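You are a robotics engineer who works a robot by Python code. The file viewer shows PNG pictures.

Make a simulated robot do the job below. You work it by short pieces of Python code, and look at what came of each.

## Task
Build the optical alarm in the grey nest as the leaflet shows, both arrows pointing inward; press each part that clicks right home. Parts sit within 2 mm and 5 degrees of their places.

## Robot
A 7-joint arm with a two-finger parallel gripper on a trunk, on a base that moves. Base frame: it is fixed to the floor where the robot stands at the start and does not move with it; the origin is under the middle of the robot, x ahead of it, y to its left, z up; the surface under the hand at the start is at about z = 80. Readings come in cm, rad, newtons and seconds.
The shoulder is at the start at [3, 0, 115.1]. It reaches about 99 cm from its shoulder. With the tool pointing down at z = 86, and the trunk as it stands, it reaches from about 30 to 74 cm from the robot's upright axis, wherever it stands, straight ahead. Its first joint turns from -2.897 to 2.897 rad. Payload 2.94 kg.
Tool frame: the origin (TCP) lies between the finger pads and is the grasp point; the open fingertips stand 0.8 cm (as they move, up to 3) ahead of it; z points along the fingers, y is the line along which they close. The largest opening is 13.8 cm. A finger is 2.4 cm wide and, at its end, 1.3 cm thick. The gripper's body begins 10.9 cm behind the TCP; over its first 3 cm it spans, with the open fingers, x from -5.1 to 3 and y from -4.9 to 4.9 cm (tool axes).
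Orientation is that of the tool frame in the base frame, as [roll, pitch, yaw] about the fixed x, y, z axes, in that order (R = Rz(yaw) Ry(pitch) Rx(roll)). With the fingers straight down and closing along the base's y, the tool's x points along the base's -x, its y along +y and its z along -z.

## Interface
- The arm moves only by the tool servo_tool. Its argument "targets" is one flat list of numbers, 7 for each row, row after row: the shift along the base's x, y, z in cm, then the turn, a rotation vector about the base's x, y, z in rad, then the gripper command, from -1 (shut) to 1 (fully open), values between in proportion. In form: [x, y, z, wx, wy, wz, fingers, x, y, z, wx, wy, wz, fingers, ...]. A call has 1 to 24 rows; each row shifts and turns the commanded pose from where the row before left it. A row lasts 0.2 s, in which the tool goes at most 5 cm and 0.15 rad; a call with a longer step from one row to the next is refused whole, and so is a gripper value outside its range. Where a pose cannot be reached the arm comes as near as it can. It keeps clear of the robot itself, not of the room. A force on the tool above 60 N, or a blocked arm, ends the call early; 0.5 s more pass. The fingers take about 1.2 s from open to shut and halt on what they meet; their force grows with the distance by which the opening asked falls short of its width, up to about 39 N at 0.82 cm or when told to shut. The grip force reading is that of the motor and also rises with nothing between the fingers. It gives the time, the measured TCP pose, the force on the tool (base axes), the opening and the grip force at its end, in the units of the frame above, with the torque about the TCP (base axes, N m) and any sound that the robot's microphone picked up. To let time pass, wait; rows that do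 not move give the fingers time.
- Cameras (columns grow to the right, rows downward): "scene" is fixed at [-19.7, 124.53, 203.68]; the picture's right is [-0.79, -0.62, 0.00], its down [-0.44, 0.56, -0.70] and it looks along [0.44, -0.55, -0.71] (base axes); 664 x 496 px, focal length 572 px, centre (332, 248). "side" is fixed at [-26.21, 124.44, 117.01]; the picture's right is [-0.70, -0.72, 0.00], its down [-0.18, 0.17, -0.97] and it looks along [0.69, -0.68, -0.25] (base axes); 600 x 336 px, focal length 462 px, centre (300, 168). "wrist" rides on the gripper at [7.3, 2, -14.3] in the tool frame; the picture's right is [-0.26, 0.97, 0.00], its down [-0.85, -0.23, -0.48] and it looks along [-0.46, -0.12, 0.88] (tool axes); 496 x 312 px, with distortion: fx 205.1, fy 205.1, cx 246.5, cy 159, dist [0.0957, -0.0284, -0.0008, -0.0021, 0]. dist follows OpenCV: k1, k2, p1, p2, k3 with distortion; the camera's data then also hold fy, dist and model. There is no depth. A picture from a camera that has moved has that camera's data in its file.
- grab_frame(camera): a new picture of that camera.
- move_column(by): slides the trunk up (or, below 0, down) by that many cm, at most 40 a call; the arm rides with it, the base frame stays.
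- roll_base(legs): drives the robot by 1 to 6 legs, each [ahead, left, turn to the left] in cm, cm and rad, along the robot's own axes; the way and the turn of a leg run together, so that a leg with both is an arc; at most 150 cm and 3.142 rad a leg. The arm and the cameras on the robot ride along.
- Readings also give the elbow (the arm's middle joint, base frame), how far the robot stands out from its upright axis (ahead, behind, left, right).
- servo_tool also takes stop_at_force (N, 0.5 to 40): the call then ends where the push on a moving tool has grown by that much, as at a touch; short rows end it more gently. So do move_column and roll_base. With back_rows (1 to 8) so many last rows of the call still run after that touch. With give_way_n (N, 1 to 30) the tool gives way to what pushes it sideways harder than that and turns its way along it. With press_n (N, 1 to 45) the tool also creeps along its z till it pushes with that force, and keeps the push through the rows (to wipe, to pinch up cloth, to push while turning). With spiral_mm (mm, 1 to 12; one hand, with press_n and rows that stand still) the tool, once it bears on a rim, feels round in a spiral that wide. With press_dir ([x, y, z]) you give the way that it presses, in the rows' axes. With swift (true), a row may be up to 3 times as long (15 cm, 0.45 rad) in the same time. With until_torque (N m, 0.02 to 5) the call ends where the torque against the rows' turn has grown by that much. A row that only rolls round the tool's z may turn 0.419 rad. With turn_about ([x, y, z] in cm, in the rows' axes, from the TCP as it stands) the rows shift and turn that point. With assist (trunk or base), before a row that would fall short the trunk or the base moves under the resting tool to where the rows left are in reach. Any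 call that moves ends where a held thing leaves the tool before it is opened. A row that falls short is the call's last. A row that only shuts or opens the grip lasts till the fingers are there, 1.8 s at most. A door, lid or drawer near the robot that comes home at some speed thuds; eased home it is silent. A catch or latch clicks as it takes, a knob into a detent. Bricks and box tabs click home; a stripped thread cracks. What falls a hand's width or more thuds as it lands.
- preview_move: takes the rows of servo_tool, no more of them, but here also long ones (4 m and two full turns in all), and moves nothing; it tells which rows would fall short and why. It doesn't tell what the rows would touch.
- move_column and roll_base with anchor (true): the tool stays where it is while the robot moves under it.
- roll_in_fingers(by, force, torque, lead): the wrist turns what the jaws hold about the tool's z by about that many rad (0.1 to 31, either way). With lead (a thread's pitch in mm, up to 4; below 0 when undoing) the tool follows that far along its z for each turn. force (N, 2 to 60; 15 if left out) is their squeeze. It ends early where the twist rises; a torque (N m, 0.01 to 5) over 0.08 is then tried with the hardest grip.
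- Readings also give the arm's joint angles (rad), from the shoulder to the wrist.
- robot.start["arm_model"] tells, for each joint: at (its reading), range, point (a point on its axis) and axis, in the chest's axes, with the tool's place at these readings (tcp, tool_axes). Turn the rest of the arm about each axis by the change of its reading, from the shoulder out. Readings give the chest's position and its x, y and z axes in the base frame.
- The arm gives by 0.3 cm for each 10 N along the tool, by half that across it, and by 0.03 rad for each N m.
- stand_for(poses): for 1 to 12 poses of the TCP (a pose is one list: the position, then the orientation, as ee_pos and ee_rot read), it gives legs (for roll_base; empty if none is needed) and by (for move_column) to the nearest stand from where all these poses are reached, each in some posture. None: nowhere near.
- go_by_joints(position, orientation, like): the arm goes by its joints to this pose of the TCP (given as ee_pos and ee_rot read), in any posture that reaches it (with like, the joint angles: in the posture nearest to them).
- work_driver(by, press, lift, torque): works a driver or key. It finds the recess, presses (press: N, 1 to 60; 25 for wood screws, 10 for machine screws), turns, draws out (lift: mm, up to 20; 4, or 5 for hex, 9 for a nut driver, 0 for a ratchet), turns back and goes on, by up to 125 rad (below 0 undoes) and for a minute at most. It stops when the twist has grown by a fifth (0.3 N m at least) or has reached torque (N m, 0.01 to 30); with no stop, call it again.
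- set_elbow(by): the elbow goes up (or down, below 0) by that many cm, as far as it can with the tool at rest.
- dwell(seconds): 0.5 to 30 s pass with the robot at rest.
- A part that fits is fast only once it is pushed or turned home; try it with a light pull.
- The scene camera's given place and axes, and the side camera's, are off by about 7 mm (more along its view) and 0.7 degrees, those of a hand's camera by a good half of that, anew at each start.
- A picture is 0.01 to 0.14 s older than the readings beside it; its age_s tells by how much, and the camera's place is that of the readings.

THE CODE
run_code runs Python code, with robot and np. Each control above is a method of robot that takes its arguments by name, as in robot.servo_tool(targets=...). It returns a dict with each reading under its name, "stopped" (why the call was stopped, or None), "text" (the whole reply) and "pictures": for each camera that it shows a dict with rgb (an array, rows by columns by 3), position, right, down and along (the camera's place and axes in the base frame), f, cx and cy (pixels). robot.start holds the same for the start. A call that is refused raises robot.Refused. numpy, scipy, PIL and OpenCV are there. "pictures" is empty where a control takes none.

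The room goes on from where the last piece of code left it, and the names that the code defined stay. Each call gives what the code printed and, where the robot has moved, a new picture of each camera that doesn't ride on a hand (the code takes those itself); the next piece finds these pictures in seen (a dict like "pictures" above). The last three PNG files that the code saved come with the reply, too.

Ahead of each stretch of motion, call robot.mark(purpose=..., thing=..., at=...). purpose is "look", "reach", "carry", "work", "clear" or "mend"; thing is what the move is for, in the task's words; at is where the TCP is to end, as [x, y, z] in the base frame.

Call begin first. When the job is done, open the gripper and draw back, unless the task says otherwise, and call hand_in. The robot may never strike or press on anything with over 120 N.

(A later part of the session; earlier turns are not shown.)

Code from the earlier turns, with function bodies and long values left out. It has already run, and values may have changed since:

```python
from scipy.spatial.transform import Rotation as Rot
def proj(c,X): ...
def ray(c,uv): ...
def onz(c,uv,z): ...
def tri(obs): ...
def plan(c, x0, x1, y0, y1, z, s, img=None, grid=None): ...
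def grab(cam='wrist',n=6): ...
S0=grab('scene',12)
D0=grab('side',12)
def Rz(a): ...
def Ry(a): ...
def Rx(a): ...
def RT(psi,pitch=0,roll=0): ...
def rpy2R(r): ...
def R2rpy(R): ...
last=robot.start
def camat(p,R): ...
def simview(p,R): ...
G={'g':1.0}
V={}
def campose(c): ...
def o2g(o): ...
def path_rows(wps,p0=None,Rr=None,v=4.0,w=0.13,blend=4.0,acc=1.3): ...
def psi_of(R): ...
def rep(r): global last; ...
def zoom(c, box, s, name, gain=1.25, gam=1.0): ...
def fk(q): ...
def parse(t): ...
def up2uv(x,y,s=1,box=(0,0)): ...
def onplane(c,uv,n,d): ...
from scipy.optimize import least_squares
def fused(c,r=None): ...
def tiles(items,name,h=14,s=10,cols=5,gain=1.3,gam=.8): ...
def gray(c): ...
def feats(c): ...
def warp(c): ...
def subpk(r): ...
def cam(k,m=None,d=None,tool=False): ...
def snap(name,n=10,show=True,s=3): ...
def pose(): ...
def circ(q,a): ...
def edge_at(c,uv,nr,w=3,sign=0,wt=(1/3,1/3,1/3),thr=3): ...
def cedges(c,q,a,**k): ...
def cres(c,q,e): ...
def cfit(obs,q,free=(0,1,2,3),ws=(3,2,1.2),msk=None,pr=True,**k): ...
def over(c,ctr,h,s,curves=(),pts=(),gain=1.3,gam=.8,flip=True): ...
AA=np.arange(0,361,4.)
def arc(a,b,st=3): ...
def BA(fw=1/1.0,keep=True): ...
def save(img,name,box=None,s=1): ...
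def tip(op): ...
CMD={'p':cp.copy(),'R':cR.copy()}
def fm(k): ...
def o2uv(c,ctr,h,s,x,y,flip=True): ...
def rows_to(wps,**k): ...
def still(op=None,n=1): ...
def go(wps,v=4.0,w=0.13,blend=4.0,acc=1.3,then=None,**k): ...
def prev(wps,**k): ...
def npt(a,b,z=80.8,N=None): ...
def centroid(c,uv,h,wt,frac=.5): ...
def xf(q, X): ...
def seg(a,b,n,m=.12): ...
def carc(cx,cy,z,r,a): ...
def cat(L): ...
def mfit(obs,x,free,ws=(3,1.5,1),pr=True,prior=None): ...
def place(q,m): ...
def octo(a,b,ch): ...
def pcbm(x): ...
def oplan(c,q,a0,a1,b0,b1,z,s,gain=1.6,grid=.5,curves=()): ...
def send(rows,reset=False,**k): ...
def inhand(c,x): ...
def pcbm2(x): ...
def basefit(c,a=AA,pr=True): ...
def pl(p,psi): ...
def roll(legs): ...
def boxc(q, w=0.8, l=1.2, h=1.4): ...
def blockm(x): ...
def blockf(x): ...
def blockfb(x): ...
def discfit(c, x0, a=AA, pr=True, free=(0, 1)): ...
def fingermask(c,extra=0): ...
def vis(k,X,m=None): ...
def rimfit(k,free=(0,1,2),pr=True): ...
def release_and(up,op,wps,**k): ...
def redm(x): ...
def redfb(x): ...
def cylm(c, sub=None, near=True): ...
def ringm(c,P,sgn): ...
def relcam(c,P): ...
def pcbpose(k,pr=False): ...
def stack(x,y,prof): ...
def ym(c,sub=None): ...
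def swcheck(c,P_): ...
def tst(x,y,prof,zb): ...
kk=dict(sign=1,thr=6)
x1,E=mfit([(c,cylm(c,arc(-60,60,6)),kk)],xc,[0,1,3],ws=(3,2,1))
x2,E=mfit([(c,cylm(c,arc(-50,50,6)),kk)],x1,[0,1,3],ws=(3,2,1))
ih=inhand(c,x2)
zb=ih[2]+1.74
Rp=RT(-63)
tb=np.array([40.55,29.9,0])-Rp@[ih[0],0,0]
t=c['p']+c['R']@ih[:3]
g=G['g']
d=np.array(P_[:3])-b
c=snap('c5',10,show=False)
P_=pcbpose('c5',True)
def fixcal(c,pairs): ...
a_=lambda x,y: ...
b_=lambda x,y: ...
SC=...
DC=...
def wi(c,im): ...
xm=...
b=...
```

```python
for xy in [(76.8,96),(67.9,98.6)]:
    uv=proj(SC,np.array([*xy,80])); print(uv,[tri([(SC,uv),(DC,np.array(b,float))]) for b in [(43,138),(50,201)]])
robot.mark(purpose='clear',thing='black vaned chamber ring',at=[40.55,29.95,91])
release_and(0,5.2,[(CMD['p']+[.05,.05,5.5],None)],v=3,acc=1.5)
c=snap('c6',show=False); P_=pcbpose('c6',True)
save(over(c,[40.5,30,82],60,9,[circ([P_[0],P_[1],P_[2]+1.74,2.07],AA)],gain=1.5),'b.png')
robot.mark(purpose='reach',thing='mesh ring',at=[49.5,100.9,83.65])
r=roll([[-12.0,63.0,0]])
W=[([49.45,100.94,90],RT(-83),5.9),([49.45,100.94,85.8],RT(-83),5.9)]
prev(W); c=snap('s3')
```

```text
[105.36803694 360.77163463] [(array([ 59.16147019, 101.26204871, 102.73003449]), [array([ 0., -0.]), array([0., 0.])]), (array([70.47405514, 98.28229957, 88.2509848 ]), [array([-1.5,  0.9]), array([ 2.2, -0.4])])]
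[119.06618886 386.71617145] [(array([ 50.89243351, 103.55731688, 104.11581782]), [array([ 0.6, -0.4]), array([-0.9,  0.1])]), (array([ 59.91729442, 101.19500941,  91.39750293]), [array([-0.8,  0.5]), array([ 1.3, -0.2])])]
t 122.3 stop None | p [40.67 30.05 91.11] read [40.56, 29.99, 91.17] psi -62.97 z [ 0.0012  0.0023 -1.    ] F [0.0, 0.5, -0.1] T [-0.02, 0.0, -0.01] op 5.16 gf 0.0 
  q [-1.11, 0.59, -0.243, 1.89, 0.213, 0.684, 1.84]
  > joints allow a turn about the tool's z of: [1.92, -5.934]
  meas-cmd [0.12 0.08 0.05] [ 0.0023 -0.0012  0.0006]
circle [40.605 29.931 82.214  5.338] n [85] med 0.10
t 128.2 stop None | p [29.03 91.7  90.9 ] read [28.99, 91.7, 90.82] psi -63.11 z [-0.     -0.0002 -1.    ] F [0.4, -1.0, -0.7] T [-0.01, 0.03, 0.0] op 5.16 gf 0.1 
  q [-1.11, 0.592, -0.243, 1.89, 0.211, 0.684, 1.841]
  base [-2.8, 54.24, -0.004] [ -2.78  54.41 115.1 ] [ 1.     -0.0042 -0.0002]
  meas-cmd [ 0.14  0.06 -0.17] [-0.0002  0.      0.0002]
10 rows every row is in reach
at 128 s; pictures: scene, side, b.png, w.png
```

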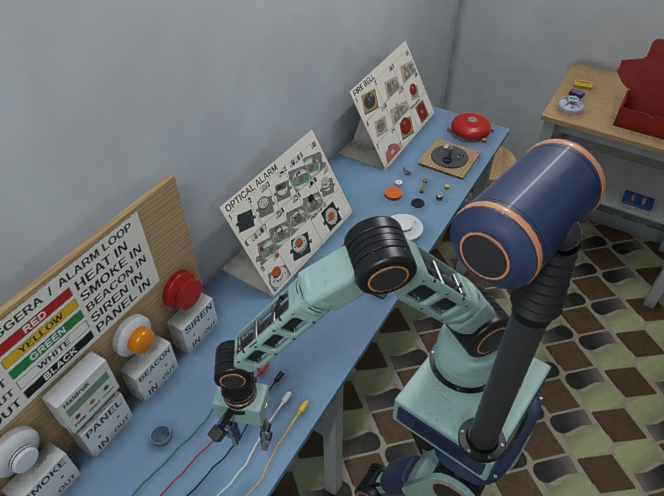

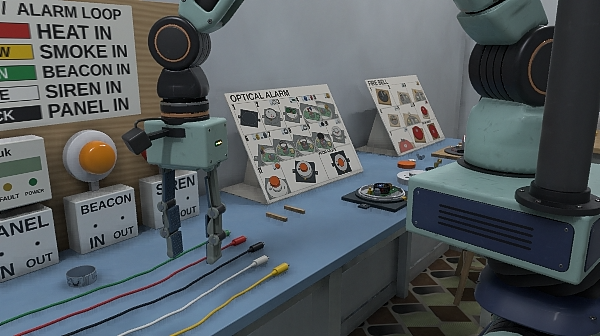

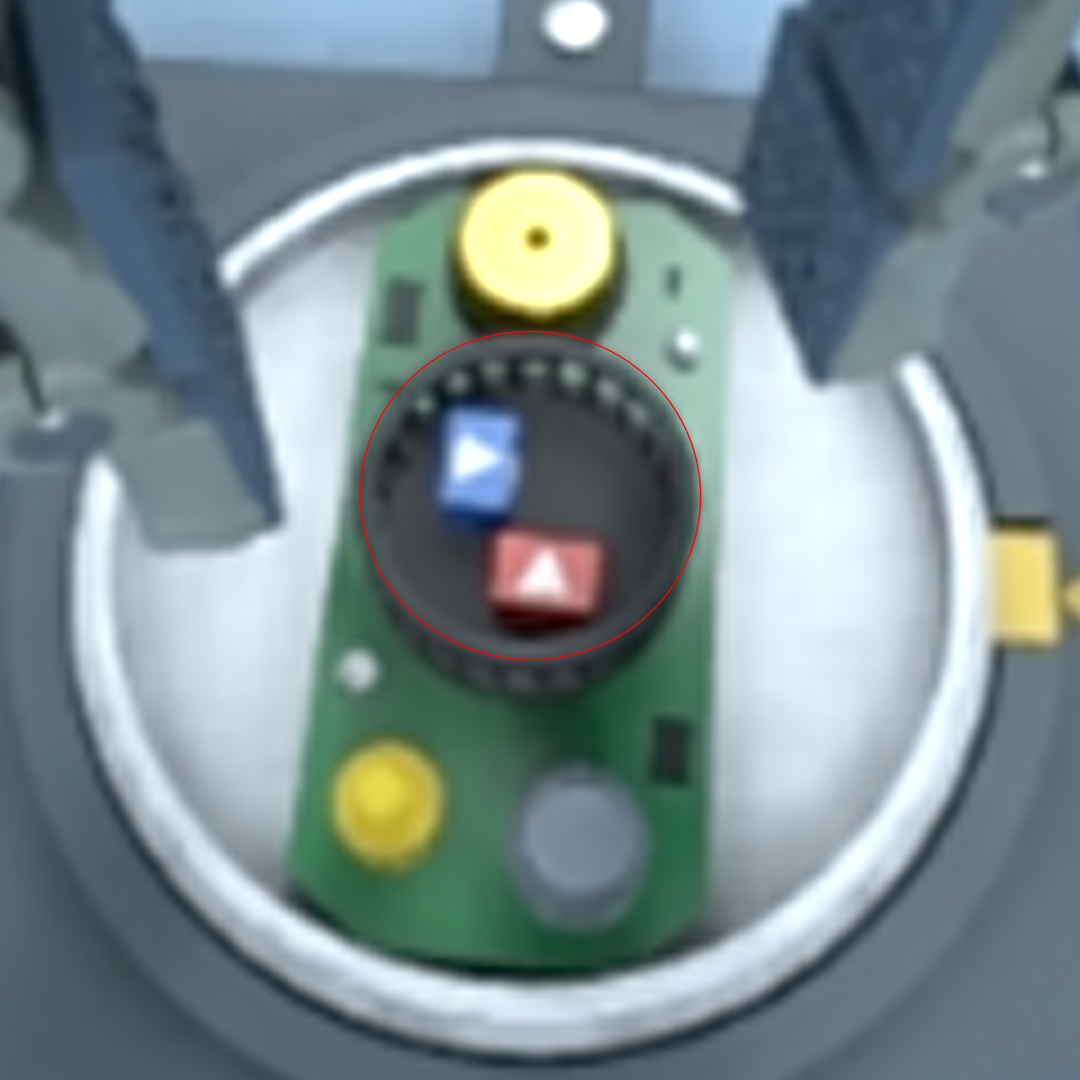

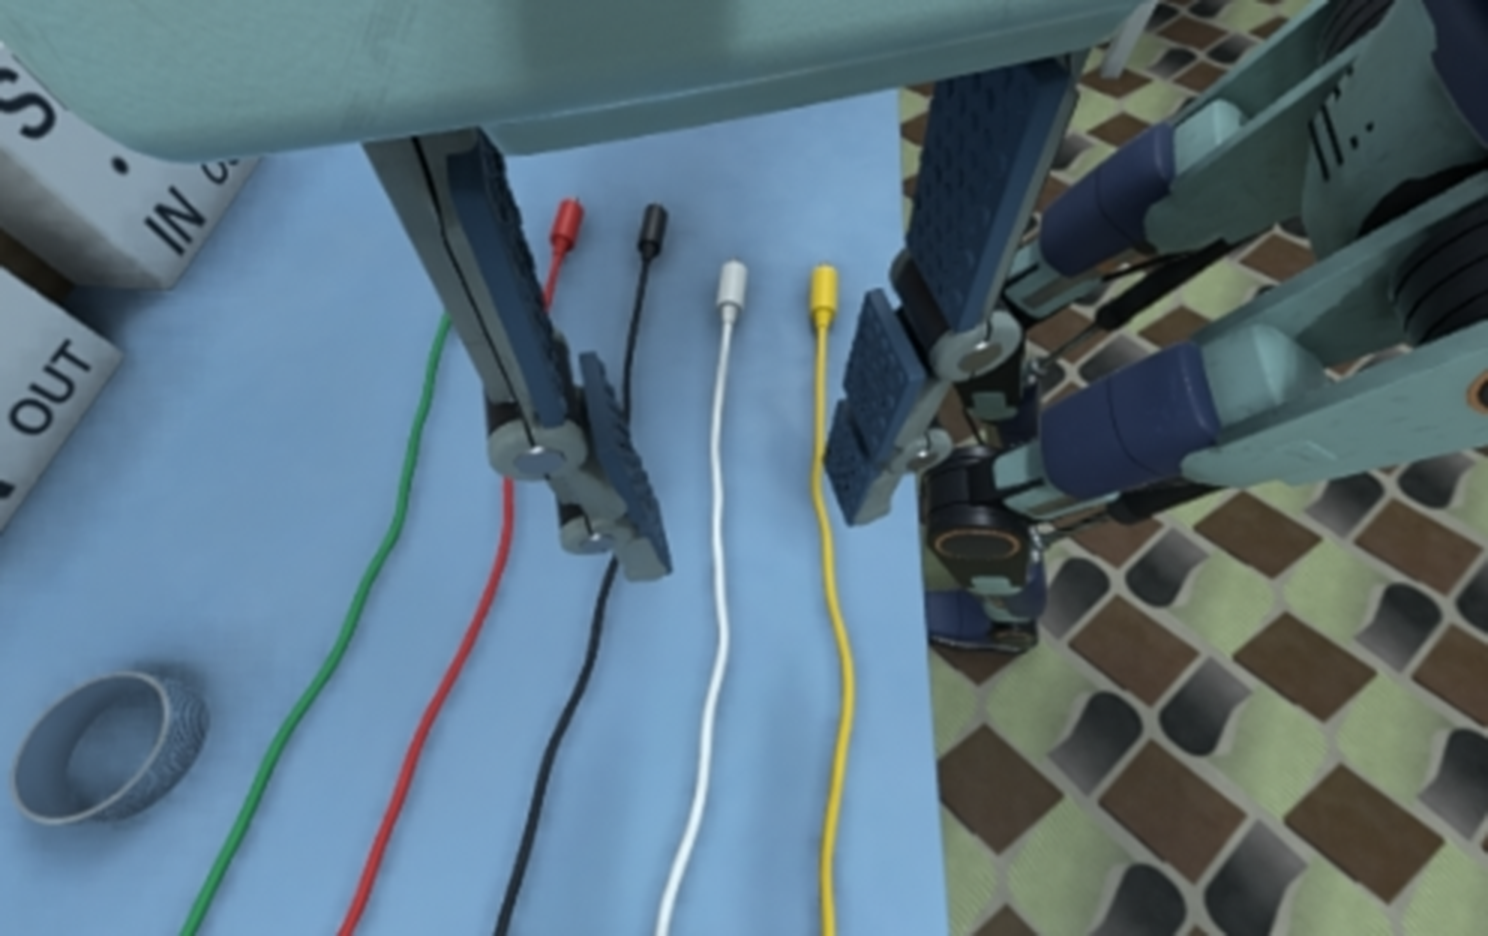

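```python
c=cam('s3'); q,E=cfit([(c,AA)],[49.48,100.94,81.6,2.12],free=(0,1,3),ws=(5,3,1.5),sign=1,wt=(1,0,0))
W=[([q[0],q[1],89.5],RT(-83),5.9),([q[0],q[1],83.62],RT(-83),5.9)]
assert np.hypot(q[0]-49.48,q[1]-100.94)<.5
prev(W); go(W,v=3.5,blend=2.5)
c=snap('m1',14,show=False)
qi,Ei=cfit([(c,AA)],q,free=(0,1,3),ws=(4,2,1.2),sign=1,wt=(1,0,0)); qo,Eo=cfit([(c,AA)],qi+[0,0,0,.15],free=(0,1,3),ws=(2,1.2),sign=-1,wt=(1,0,0)); print(inhand(c,qi),inhand(c,qo))
save(np.hstack([over(c,qi[:3],44,7.5,gain=1.8),over(c,qi[:3],44,7.5,[circ(qi,AA),circ([*qi[:2],79.95,2.13],AA),circ([*qi[:2],79.95,2.25],AA)],gain=1.8)]),'a.png')
```

```text
circle [ 49.386 101.209  81.6     2.108] n [91] med 0.08
11 rows every row is in reach
t 130.8 stop None | p [ 49.24 101.15  83.42] read [49.27, 101.13, 83.43] psi -83.30 z [-0.0009  0.0035 -1.    ] F [0.5, -0.9, -1.0] T [-0.03, 0.01, -0.01] op 5.77 gf 0.0 
  q [-0.876, 1.246, -0.291, 0.822, 0.314, 1.105, 2.086]
  > joints allow a turn about the tool's z of: [1.047, -5.411]
  meas-cmd [-0.14 -0.05 -0.2 ] [ 0.0035  0.0009 -0.0052]
circle [ 49.315 101.202  81.6     2.101] n [91] med 0.01
circle [ 49.312 101.189  81.6     2.279] n [91] med 0.01
[ 0.033  0.076  1.817 85.4  ] [ 0.02   0.072  1.817 85.58 ]
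at 131 s; pictures: scene, side, a.png
```

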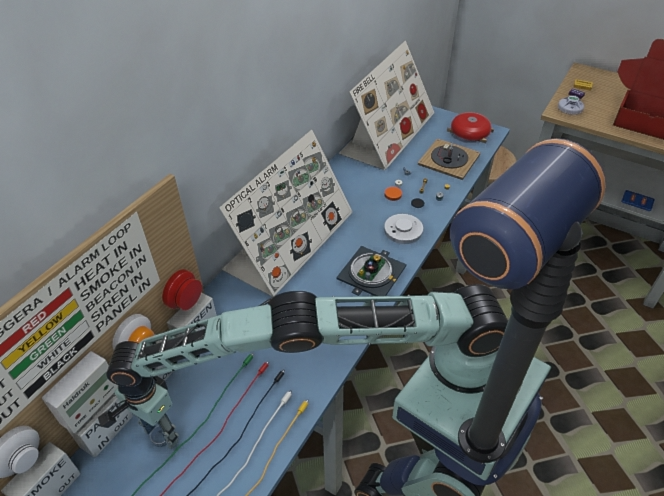

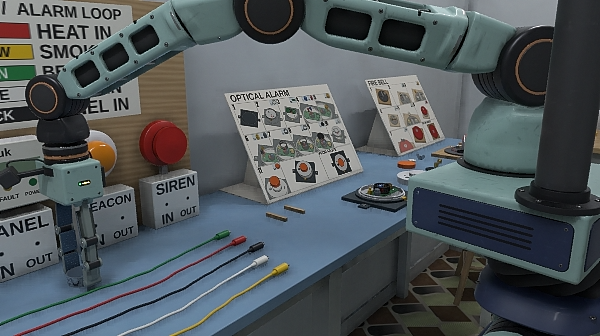

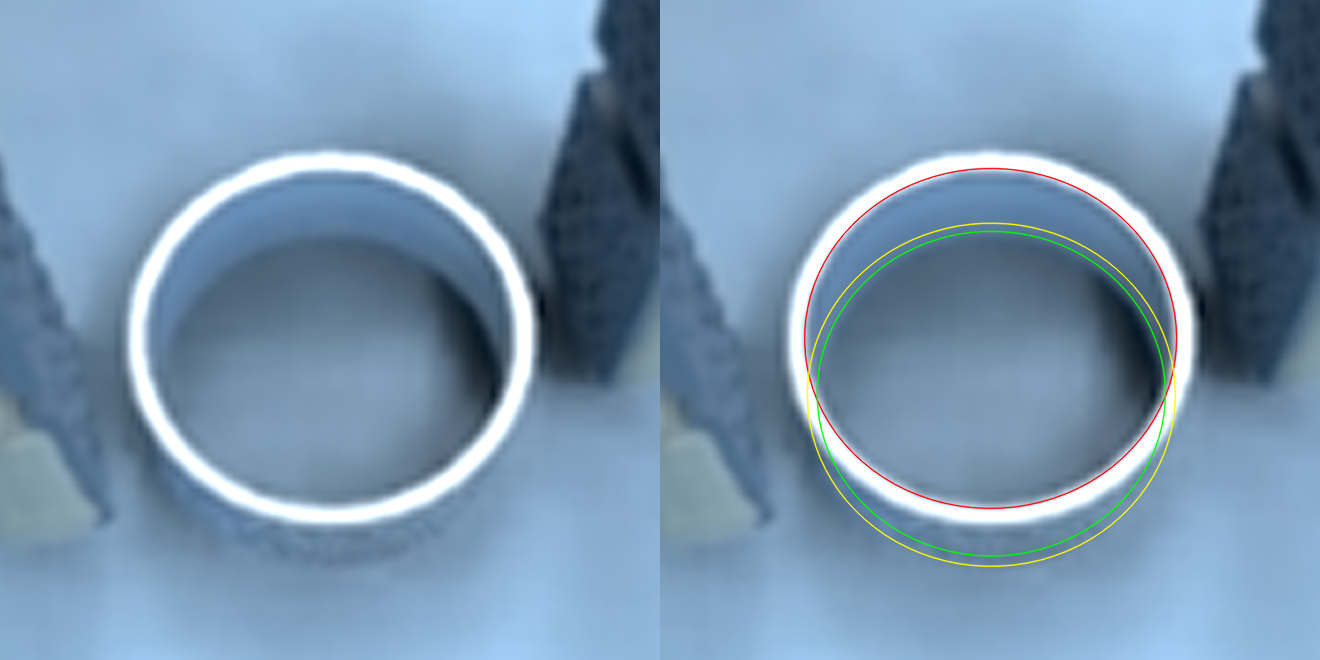

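```python
CMD['p']=CMD['p']+[-.08,-.03,-.08]
g=G['g']
send(np.vstack([[[.06,.02,.17,0,0,0,g]],still(),still(4.15,2)]))
def meshfit(k,q0,z):
    c=cam(k); a=arc(0,357); q0=np.array([q0[0],q0[1],z,2.1]); az=psi_of(c['R'])+165; a=a[abs(np.cos(np.radians(a-az)))>.35]
    qi,_=cfit([(c,a)],q0,free=(0,1,3),ws=(3,2,1.2),sign=1,wt=(1,0,0)); qo,_=cfit([(c,a)],qi+[0,0,0,.17],free=(0,1,3),ws=(1.5,1.2),sign=-1,wt=(1,0,0)); return (qi+qo)/2
c=snap('m2',14,show=False); q2=meshfit('m2',c['p'],81.62); ih=inhand(c,q2); print(ih); zb=ih[2]+1.67
assert 4.35<last['opening']<4.65
Rp=RT(-78); tb=np.array([40.55,29.93,0])-Rp@[ih[0],0,0]
robot.mark(purpose='carry',thing='mesh ring over the vaned ring',at=[float(tb[0]),float(tb[1]),85.45])
W=[([48.6,100.5,89],None),([42,65,90.5],RT(-80)),([tb[0],tb[1],90],Rp),([tb[0],tb[1],87.65],Rp)]
prev(W,v=4.7,blend=2.5,acc=1.5); go(W,v=4.7,blend=2.5,acc=1.5)
c=snap('m3',14,show=False); P_=pcbpose('m3',True); b=c['p']+c['R']@[ih[0],ih[1],zb]; d=np.array(P_[:3])-b; print(d)
t=c['p']+c['R']@ih[:3]; print(inhand(c,meshfit('m3',t,t[2])))
save(np.hstack([over(c,b,55,6,gain=1.8),over(c,b,55,6,[circ([*t,2.19],AA),circ([*b,2.13],AA),circ([P_[0],P_[1],P_[2]+1.74,1.85],AA)],gain=1.8)]),'a.png')
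```

```text
t 132.5 stop None | p [ 49.41 101.24  83.7 ] read [49.39, 101.26, 83.68] psi -83.22 z [-0.0003  0.0037 -1.    ] F [0.7, -0.2, -0.1] T [-0.02, 0.05, 0.02] op 4.45 gf 11.4 
  q [-0.876, 1.246, -0.293, 0.815, 0.312, 1.112, 2.087]
  > mean force: [0.34, -0.09, -0.02]
  > joints allow a turn about the tool's z of: [1.047, -5.411]
  meas-cmd [ 0.05  0.04 -0.01] [ 0.0037  0.0003 -0.0038]
circle [ 49.425 101.208  81.62    2.108] n [92] med 0.01
circle [ 49.422 101.193  81.62    2.289] n [92] med 0.01
[-0.049  0.004  2.079 85.42 ]
20 rows every row is in reach
t 136.9 stop None | p [40.78 29.9  87.77] read [40.75, 29.87, 87.79] psi -78.32 z [-0.0043 -0.0006 -1.    ] F [-0.5, 0.4, -0.4] T [-0.04, -0.03, 0.0] op 4.45 gf 11.3 
  q [0.302, 0.672, -0.3, 1.878, 0.311, 0.639, 0.571]
  > joints allow a turn about the tool's z of: [2.967, -4.712]
  meas-cmd [ 0.25 -0.08  0.12] [-0.0006  0.0043 -0.0055]
circle [40.65  29.908 82.097  5.338] n [81] med 0.10
[-0.13258403  0.03403911 -2.31729894]
circle [40.792 29.862 85.694  2.106] n [94] med 0.10
circle [40.786 29.846 85.694  2.292] n [80] med 0.09
[-0.049  0.003  2.079 80.51 ]
at 137 s; pictures: scene, side, a.png
```

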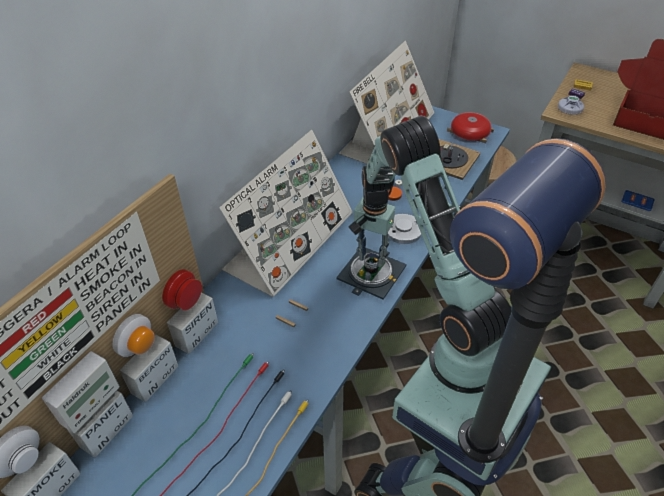

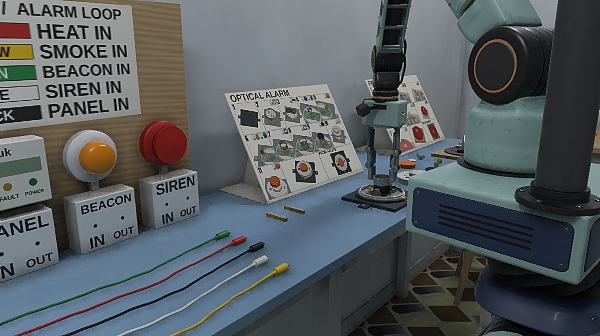

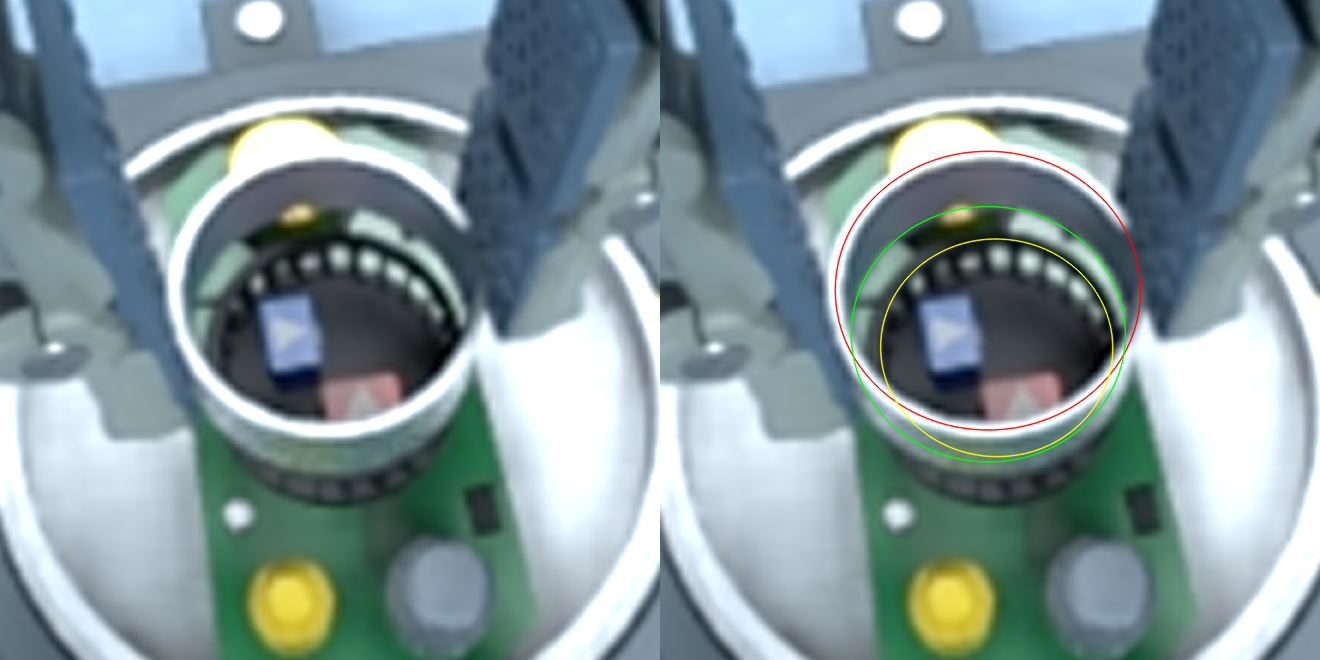

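```python
g=G['g']
send([[-.12,.03,-.3,0,-.003,0,g]])
c=snap('m4',10,show=False); P_=pcbpose('m4',True); b=c['p']+c['R']@[ih[0],ih[1],zb]; d=np.array(P_[:3])+[0,.015,0]-b; print(d)
az=psi_of(c['R'])+165
xk,_=mfit([(c,lambda x:carc(x[0],x[1],P_[2],2.06,az+arc(-40,40,5)),dict(sign=1,wt=(0,1,0)))],[*P_[:2]],[0,1],ws=(2,1))
assert np.hypot(*d[:2])<.13
robot.mark(purpose='work',thing='slide the mesh ring home',at=[40.62,29.93,85.45])
send([[d[0]*.8,d[1]*.8,-.03,0,0,0,g]]+[[0,0,-.15,0,0,0,g]]*3+[[0,0,-.25,0,0,0,g]]*5+[[0,0,-.12,0,0,0,g]]*8,stop_at_force=5)
c=snap('m5',10,show=False); P_=pcbpose('m5',True); b=c['p']+c['R']@[ih[0],ih[1],zb]; print(np.array(P_[:3])-b)
t=c['p']+c['R']@ih[:3]; print(inhand(c,meshfit('m5',t,t[2])))
save(np.hstack([over(cam(k,tool=True),[0,0,3],45,5,gain=1.8) for k in('m3','m4','m5')]),'a.png')
```

```text
t 137.6 stop None | p [40.63 30.04 87.32] read [40.57, 29.93, 87.33] psi -78.33 z [-0.0023 -0.0018 -1.    ] F [0.1, -0.2, -0.5] T [0.01, 0.01, 0.01] op 4.45 gf 11.1 
  q [0.304, 0.677, -0.297, 1.887, 0.314, 0.625, 0.567]
  > joints allow a turn about the tool's z of: [2.967, -4.712]
  meas-cmd [ 0.21  0.03 -0.03] [-0.0018  0.0053 -0.0058]
circle [40.614 29.938 82.061  5.338] n [80] med 0.10
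[-0.0206198  -0.04989352 -1.90078014]
fit [40.645, 30.037] n [17] med 0.07
t 140.7 stop stopped in row 13: the force on the tool changed by as much as was asked; the commanded pose now lies on the row's line, as far along as the tool got | p [40.48 30.   85.51] read [40.49, 29.95, 85.49] psi -77.92 z [ 0.0023  0.0032 -1.    ] F [0.4, -0.8, 0.3] T [0.02, 0.01, -0.04] op 4.45 gf 11.2 
  q [0.325, 0.714, -0.272, 1.888, 0.332, 0.583, 0.543]
  > joints allow a turn about the tool's z of: [2.967, -4.712]
  > stopped in row 13: the force on the tool changed by as much as was asked; the commanded pose now lies on the row's line, as far along as the tool got
  meas-cmd [0.08 0.04 0.37] [0.0032 0.0007 0.0014]
circle [40.492 29.905 82.116  5.338] n [75] med 0.10
[-0.01558827 -0.08430224 -0.03594471]
circle [40.504 29.972 83.432  2.1  ] n [94] med 0.01
circle [40.504 29.956 83.432  2.289] n [94] med 0.02
[-0.048  0.005  2.079 80.12 ]
at 141 s; pictures: scene, side, a.png
```

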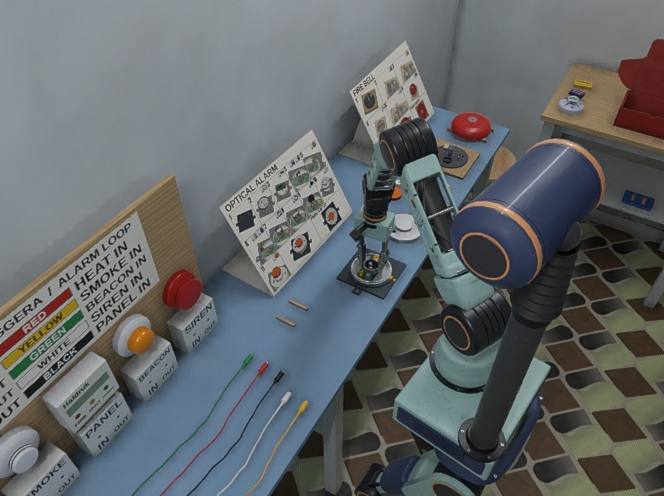

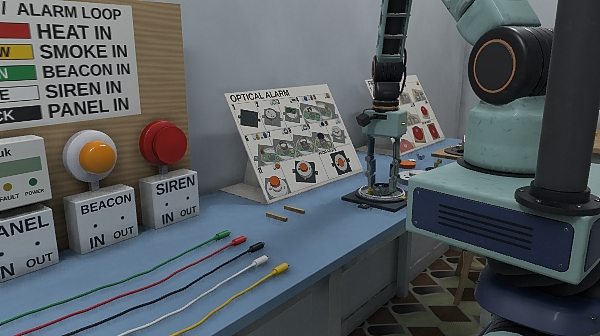

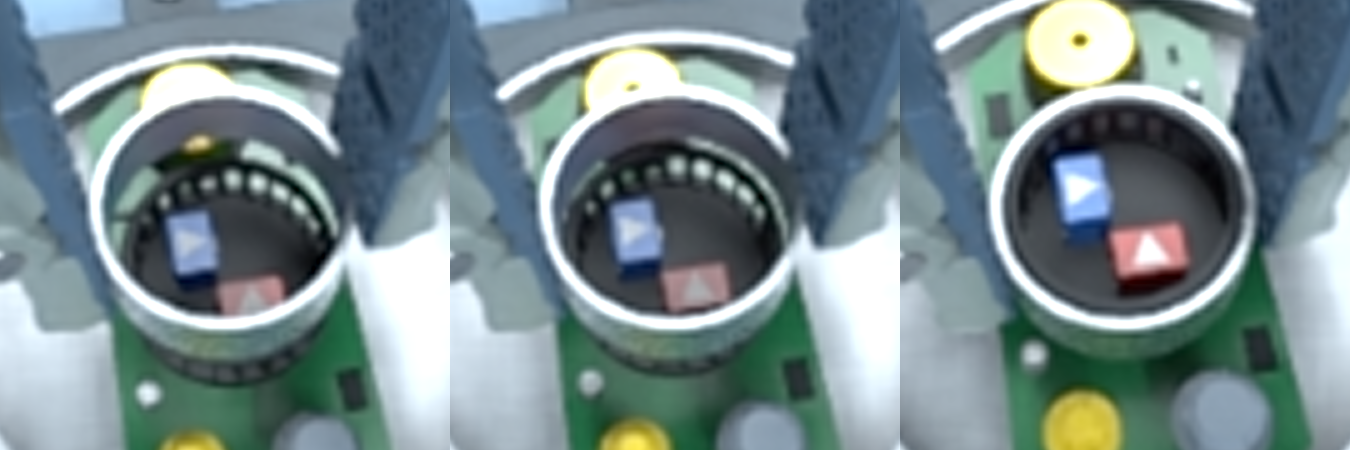

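```python
CMD['p']=CMD['p']+[.08,.03,0]
robot.mark(purpose='clear',thing='mesh ring',at=[40.5,30,90])
release_and(0,5.8,[(CMD['p']+[0,0,4.3],None)],v=3,acc=1.5)
c=snap('m6',show=False); P_=pcbpose('m6',True); meshfit('m6',P_,P_[2]+1.67)
save(over(c,[40.5,30,82],60,8,[circ([P_[0],P_[1],P_[2]+1.67,2.2],AA)],gain=1.5),'b.png')
robot.mark(purpose='reach',thing='black chamber lid',at=[45.5,-3.5,83.1])
r=roll([[1.3,-25,0]]); assert not r['stopped']
c=snap('s4',show=False)
ks=('s2','s4'); x0=onz(cam('s2'),up2uv(623,126,2.5),80.4)
xl,E=mfit([(cam(k),cylm(cam(k),near=False),kk) for k in ks],[*x0[:2],80.5,2.25,.3],range(4),ws=(5,3,1.5))
save(np.hstack([over(cam(k),xl[:3],33,7,[circ(xl[:4],AA)],gain=2.5) for k in ('s2','s4','start')]),'a.png')
save(np.hstack([over(cam(k),xl[:3],30,8,gain=3) for k in ('s2','c1')]+[over(DC,xl[:3],15,16,gain=2.5,flip=False)]),'c.png')
```

```text
t 142.4 stop None | p [40.52 29.99 89.84] read [40.47, 29.98, 89.86] psi -77.93 z [ 0.0028  0.0034 -1.    ] F [0.1, -0.5, -0.7] T [0.01, -0.02, 0.03] op 5.86 gf 0.1 
  q [0.297, 0.625, -0.311, 1.89, 0.297, 0.67, 0.569]
  > joints allow a turn about the tool's z of: [2.967, -4.712]
  meas-cmd [ 0.03 -0.01  0.03] [0.0034 0.0002 0.0012]
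circle [40.592 29.972 82.155  5.338] n [85] med 0.10
circle [40.597 30.02  83.435  2.095] n [94] med 0.02
circle [40.598 30.006 83.435  2.302] n [94] med 0.02
t 145.2 stop None | p [41.65  5.06 89.82] read [41.61, 5.01, 89.8] psi -77.91 z [ 0.0024  0.0036 -1.    ] F [0.7, 0.2, -0.4] T [0.01, 0.01, 0.01] op 5.86 gf 0.1 
  q [0.297, 0.625, -0.311, 1.89, 0.297, 0.67, 0.569]
  base [-1.28, 29.47, -0.002] [ -1.63  29.51 115.02] [ 1.     -0.0042  0.0001]
  meas-cmd [ 0.   -0.01  0.09] [0.0036 0.0006 0.0017]
fit [45.727, -3.981, 80.655, 2.181, 0.3] n [18, 18] med 0.08
at 145 s; pictures: scene, side, b.png, a.png, c.png
```

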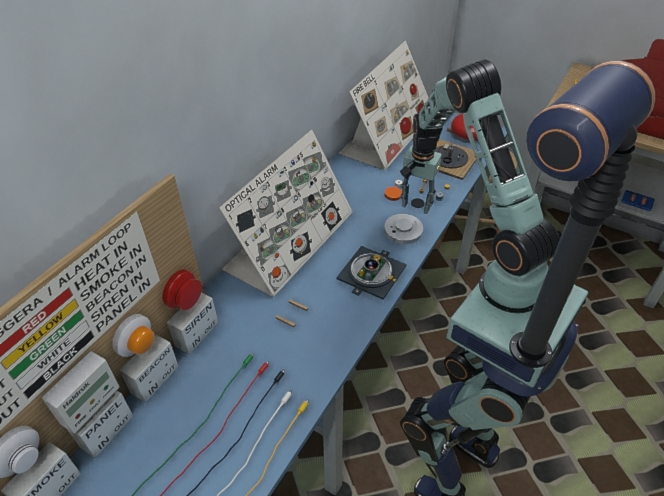

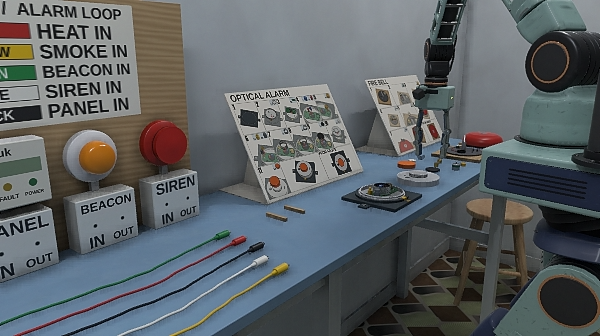

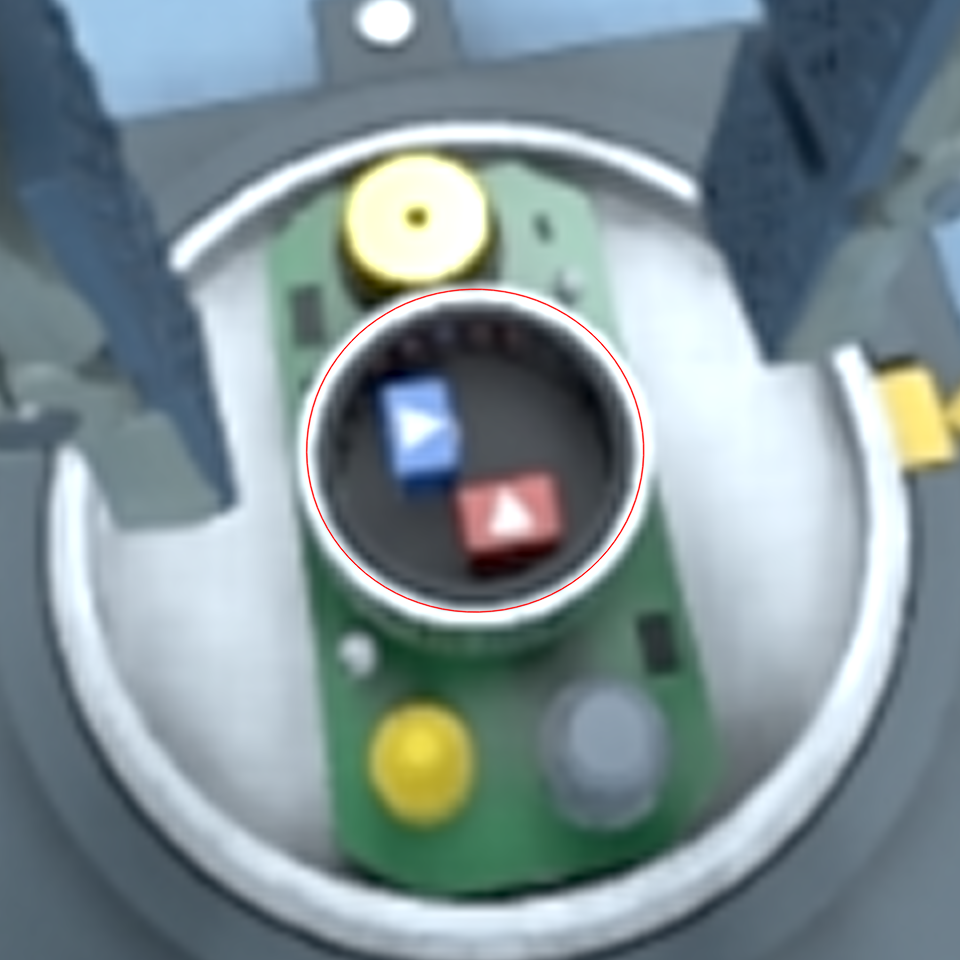

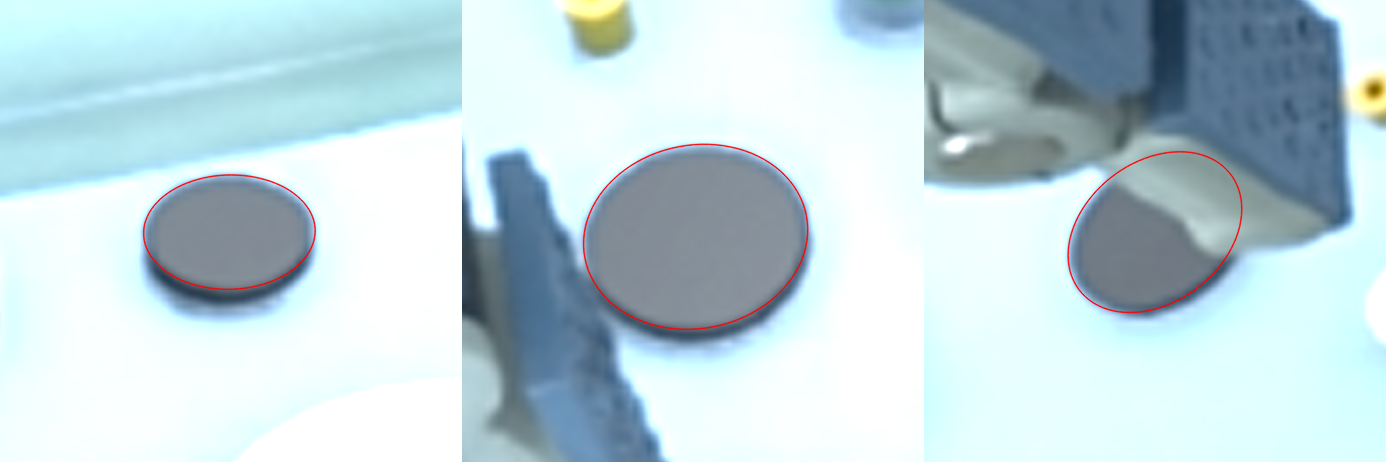

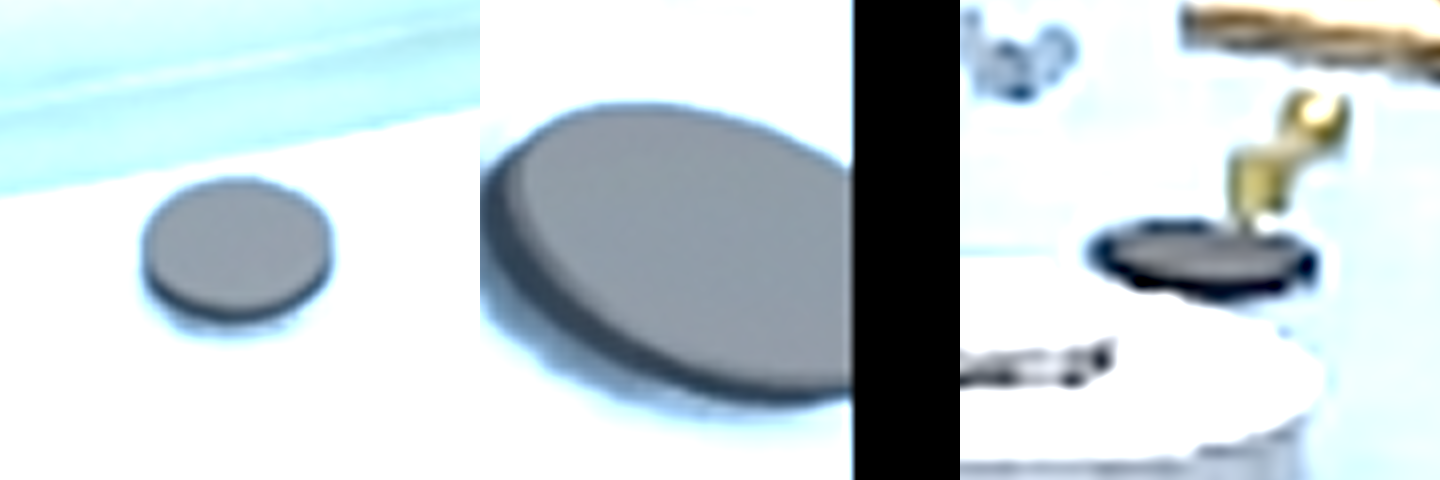

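```python
Rg=RT(-78)
go([([45.73,-3.95,88],Rg,5.8),([45.73,-3.95,84.3],Rg,5.8)],v=3,blend=2)
c=snap('l1',14,show=False)
def lidm(c,sub=arc(-75,75,7.5)):
    def fn(x):
        az=np.degrees(np.arctan2(*(c['position'][:2]-np.array(x[:2]))[::-1]))
        return cat([carc(x[0],x[1],x[2],x[3],az+180+sub),carc(x[0],x[1],x[2]-x[4],x[3],az+sub)])
    return fn
for ks in(('s2','s4','l1'),('s2','s4','l1','c1','c2','blue1')):
    xl,E=mfit([(cam(k),lidm(cam(k),arc(-88,88,8)),kk) for k in ks if k!='blue1'],[45.73,-3.98,80.62,2.22,.35],range(5),ws=(3,1.5,1))
x1,E=mfit([(c,lidm(c),kk)],xl,[0,1,3],ws=(3,1.5,1)); print(inhand(c,x1))
save(np.vstack([np.hstack([over(cam(k),xl[:3],36,6,cv,gain=1.7,gam=.6) for k in ('l1','c1','s2')]) for cv in((),[circ(xl[:4],AA),circ(xl[:4]-[0,0,xl[4],0],AA)])]),'a.png')
zoom(V['B'],(318,200,378,265),16,'b.png',gain=1.5,gam=.7)
```

```text
t 147.1 stop None | p [45.67 -3.96 84.2 ] read [45.63, -3.93, 84.17] psi -77.90 z [ 0.001   0.0039 -1.    ] F [0.6, -0.5, -0.7] T [-0.03, -0.02, 0.02] op 5.86 gf 0.1 
  q [0.454, 0.899, -0.278, 1.545, 0.326, 0.744, 0.482]
  > joints allow a turn about the tool's z of: [2.967, -4.363]
  meas-cmd [-0.06 -0.01 -0.1 ] [ 0.0039 -0.001   0.0018]
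fit [45.695, -4.003, 80.609, 2.221, 0.383] n [46, 44, 46] med 0.21
fit [45.715, -3.96, 80.727, 2.214, 0.426] n [46, 43, 46, 31, 31] med 0.35
fit [45.658, -3.976, 80.727, 2.217, 0.426] n [42] med 0.09
[-0.023 -0.018  3.471 80.12 ]
at 147 s; pictures: scene, side, a.png, b.png
```

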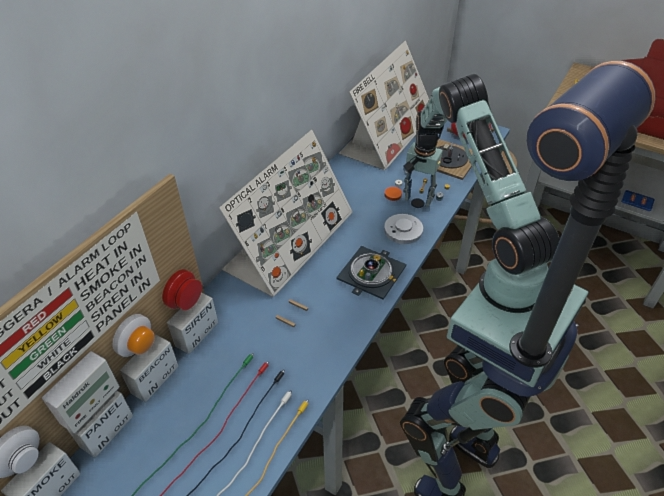

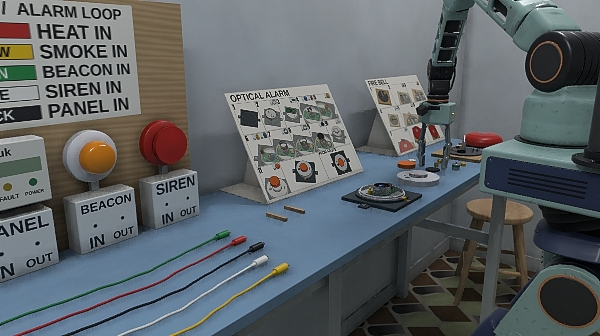

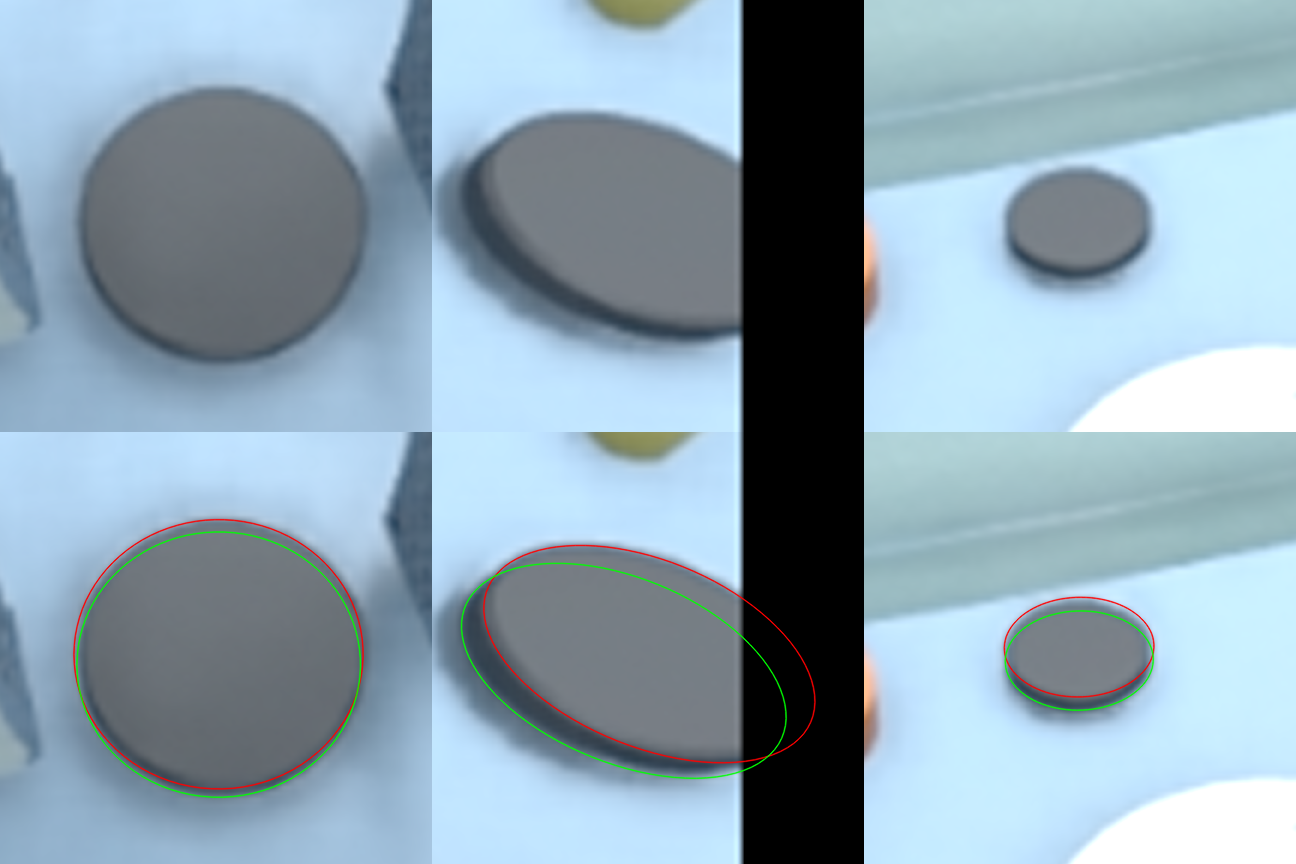

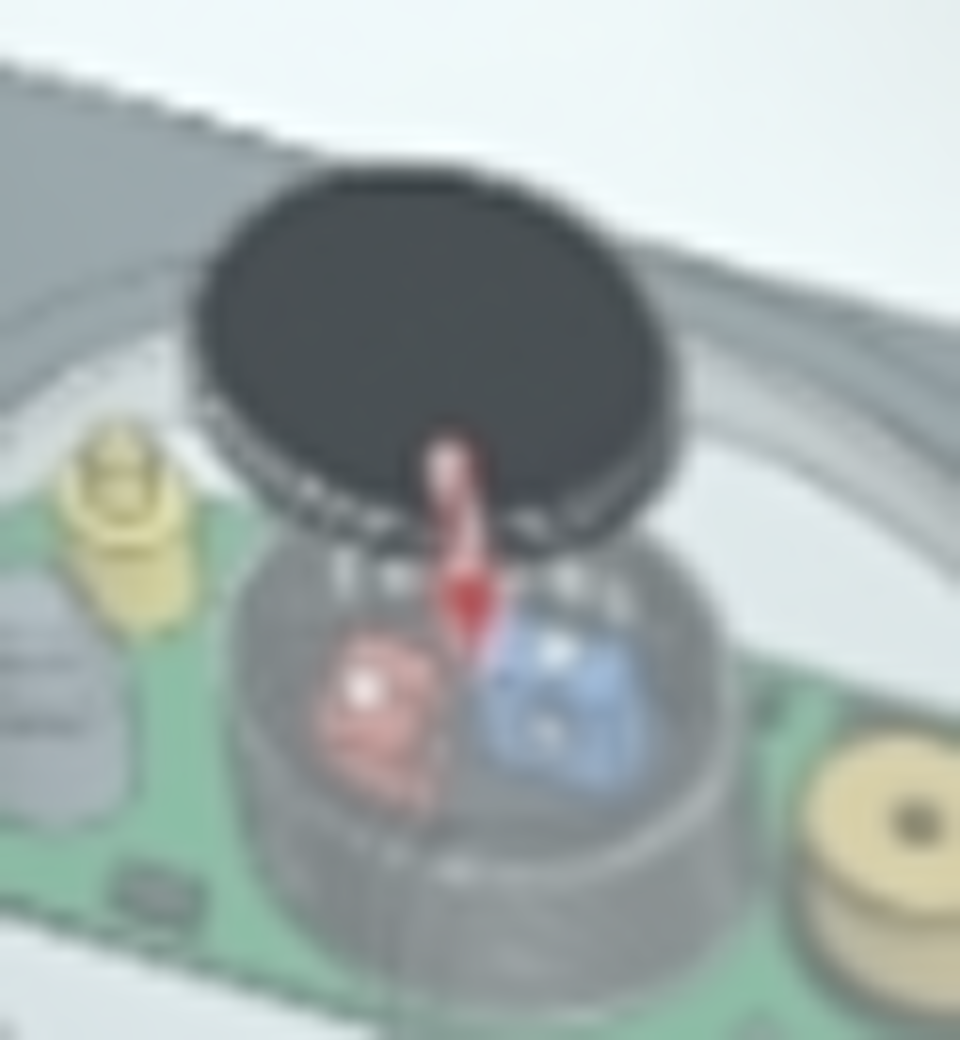

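```python
g=G['g']
send([[0,-.01,-.35,-.002,0,0,g],[0,0,-.4,0,0,0,g],[0,0,-.25,0,0,0,g],[0,0,0,0,0,0,g]])
p,_=pose(); assert 83.05<p[2]<83.3
send(still(4.15,2))
c=snap('l2',14,show=False); sub=arc(-50,50,5)
x2,E=mfit([(c,lidm(c,sub),kk)],[*c['p'][:2],80.64,2.22,.39],[0,1,3],ws=(3,1.5,1)); ih=inhand(c,x2); print(ih); zb=ih[2]+.69
assert 4.3<last['opening']<4.65
Rp=RT(-78); tb=np.array([40.57,29.95,0])-Rp@[ih[0],0,0]
robot.mark(purpose='carry',thing='black lid onto the chamber',at=[float(tb[0]),float(tb[1]),86.45])
W=[([45.6,-3.3,87.6],None),([tb[0],tb[1],88.6],Rp),([tb[0],tb[1],87.25],Rp)]
go(W,v=3.5,blend=1.5,acc=.9)
c=snap('l3',14,show=False); P_=pcbpose('l3',True); b=c['p']+c['R']@[ih[0],ih[1],zb]; d=np.array(P_[:3])+[0,.04,1.73]-b; print(d)
t=c['p']+c['R']@ih[:3]
save(np.hstack([over(cam('l2',tool=True),[0,0,3],45,5,gain=2),over(cam('l3',tool=True),[0,0,3],45,5,gain=2),over(c,c['p']+c['R']@[0,0,3],45,5,[circ([*t,2.22],AA),circ([t[0],t[1],t[2]-.39,2.22],AA),circ([P_[0],P_[1]+.04,P_[2]+1.67,2.2],AA)],gain=2)]),'a.png')
```

```text
t 147.9 stop None | p [45.74 -4.08 83.21] read [45.73, -4.1, 83.14] psi -77.91 z [ 0.0018  0.0032 -1.    ] F [-0.9, 0.8, -0.3] T [0.0, -0.01, 0.03] op 5.86 gf 0.0 
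  q [0.457, 0.918, -0.272, 1.538, 0.332, 0.731, 0.48]
  > joints allow a turn about the tool's z of: [2.967, -4.363]
  meas-cmd [ 0.01 -0.12 -0.09] [ 0.0052 -0.0018  0.0016]
t 148.9 stop None | p [45.7  -4.02 83.19] read [45.72, -4.1, 83.15] psi -77.89 z [-0.0049 -0.004  -1.    ] F [-0.4, 0.4, 0.1] T [0.0, 0.03, 0.01] op 4.39 gf 8.3 
  q [0.449, 0.92, -0.279, 1.536, 0.326, 0.735, 0.489]
  > mean force: [-0.36, 0.17, 0.37]
  > joints allow a turn about the tool's z of: [2.967, -4.363]
  meas-cmd [-0.03 -0.06 -0.11] [-0.002   0.0049  0.0018]
fit [45.696, -3.994, 80.64, 2.217, 0.39] n [42] med 0.09
[ 0.038  0.012  2.547 80.11 ]
t 152.5 stop None | p [40.82 29.78 87.36] read [40.8, 29.78, 87.44] psi -78.07 z [ 0.0017  0.0002 -1.    ] F [-0.3, 0.5, -0.6] T [0.01, 0.01, -0.01] op 4.39 gf 8.9 
  q [-0.267, 0.543, -0.293, 2.168, 0.337, 0.471, 1.07]
  > joints allow a turn about the tool's z of: [2.618, -5.411]
  meas-cmd [ 0.24 -0.13  0.11] [ 0.0002 -0.0017 -0.0013]
circle [40.621 29.916 82.214  5.338] n [81] med 0.09
[-0.20458538  0.11676479 -0.56510216]
at 153 s; pictures: scene, side, a.png
```

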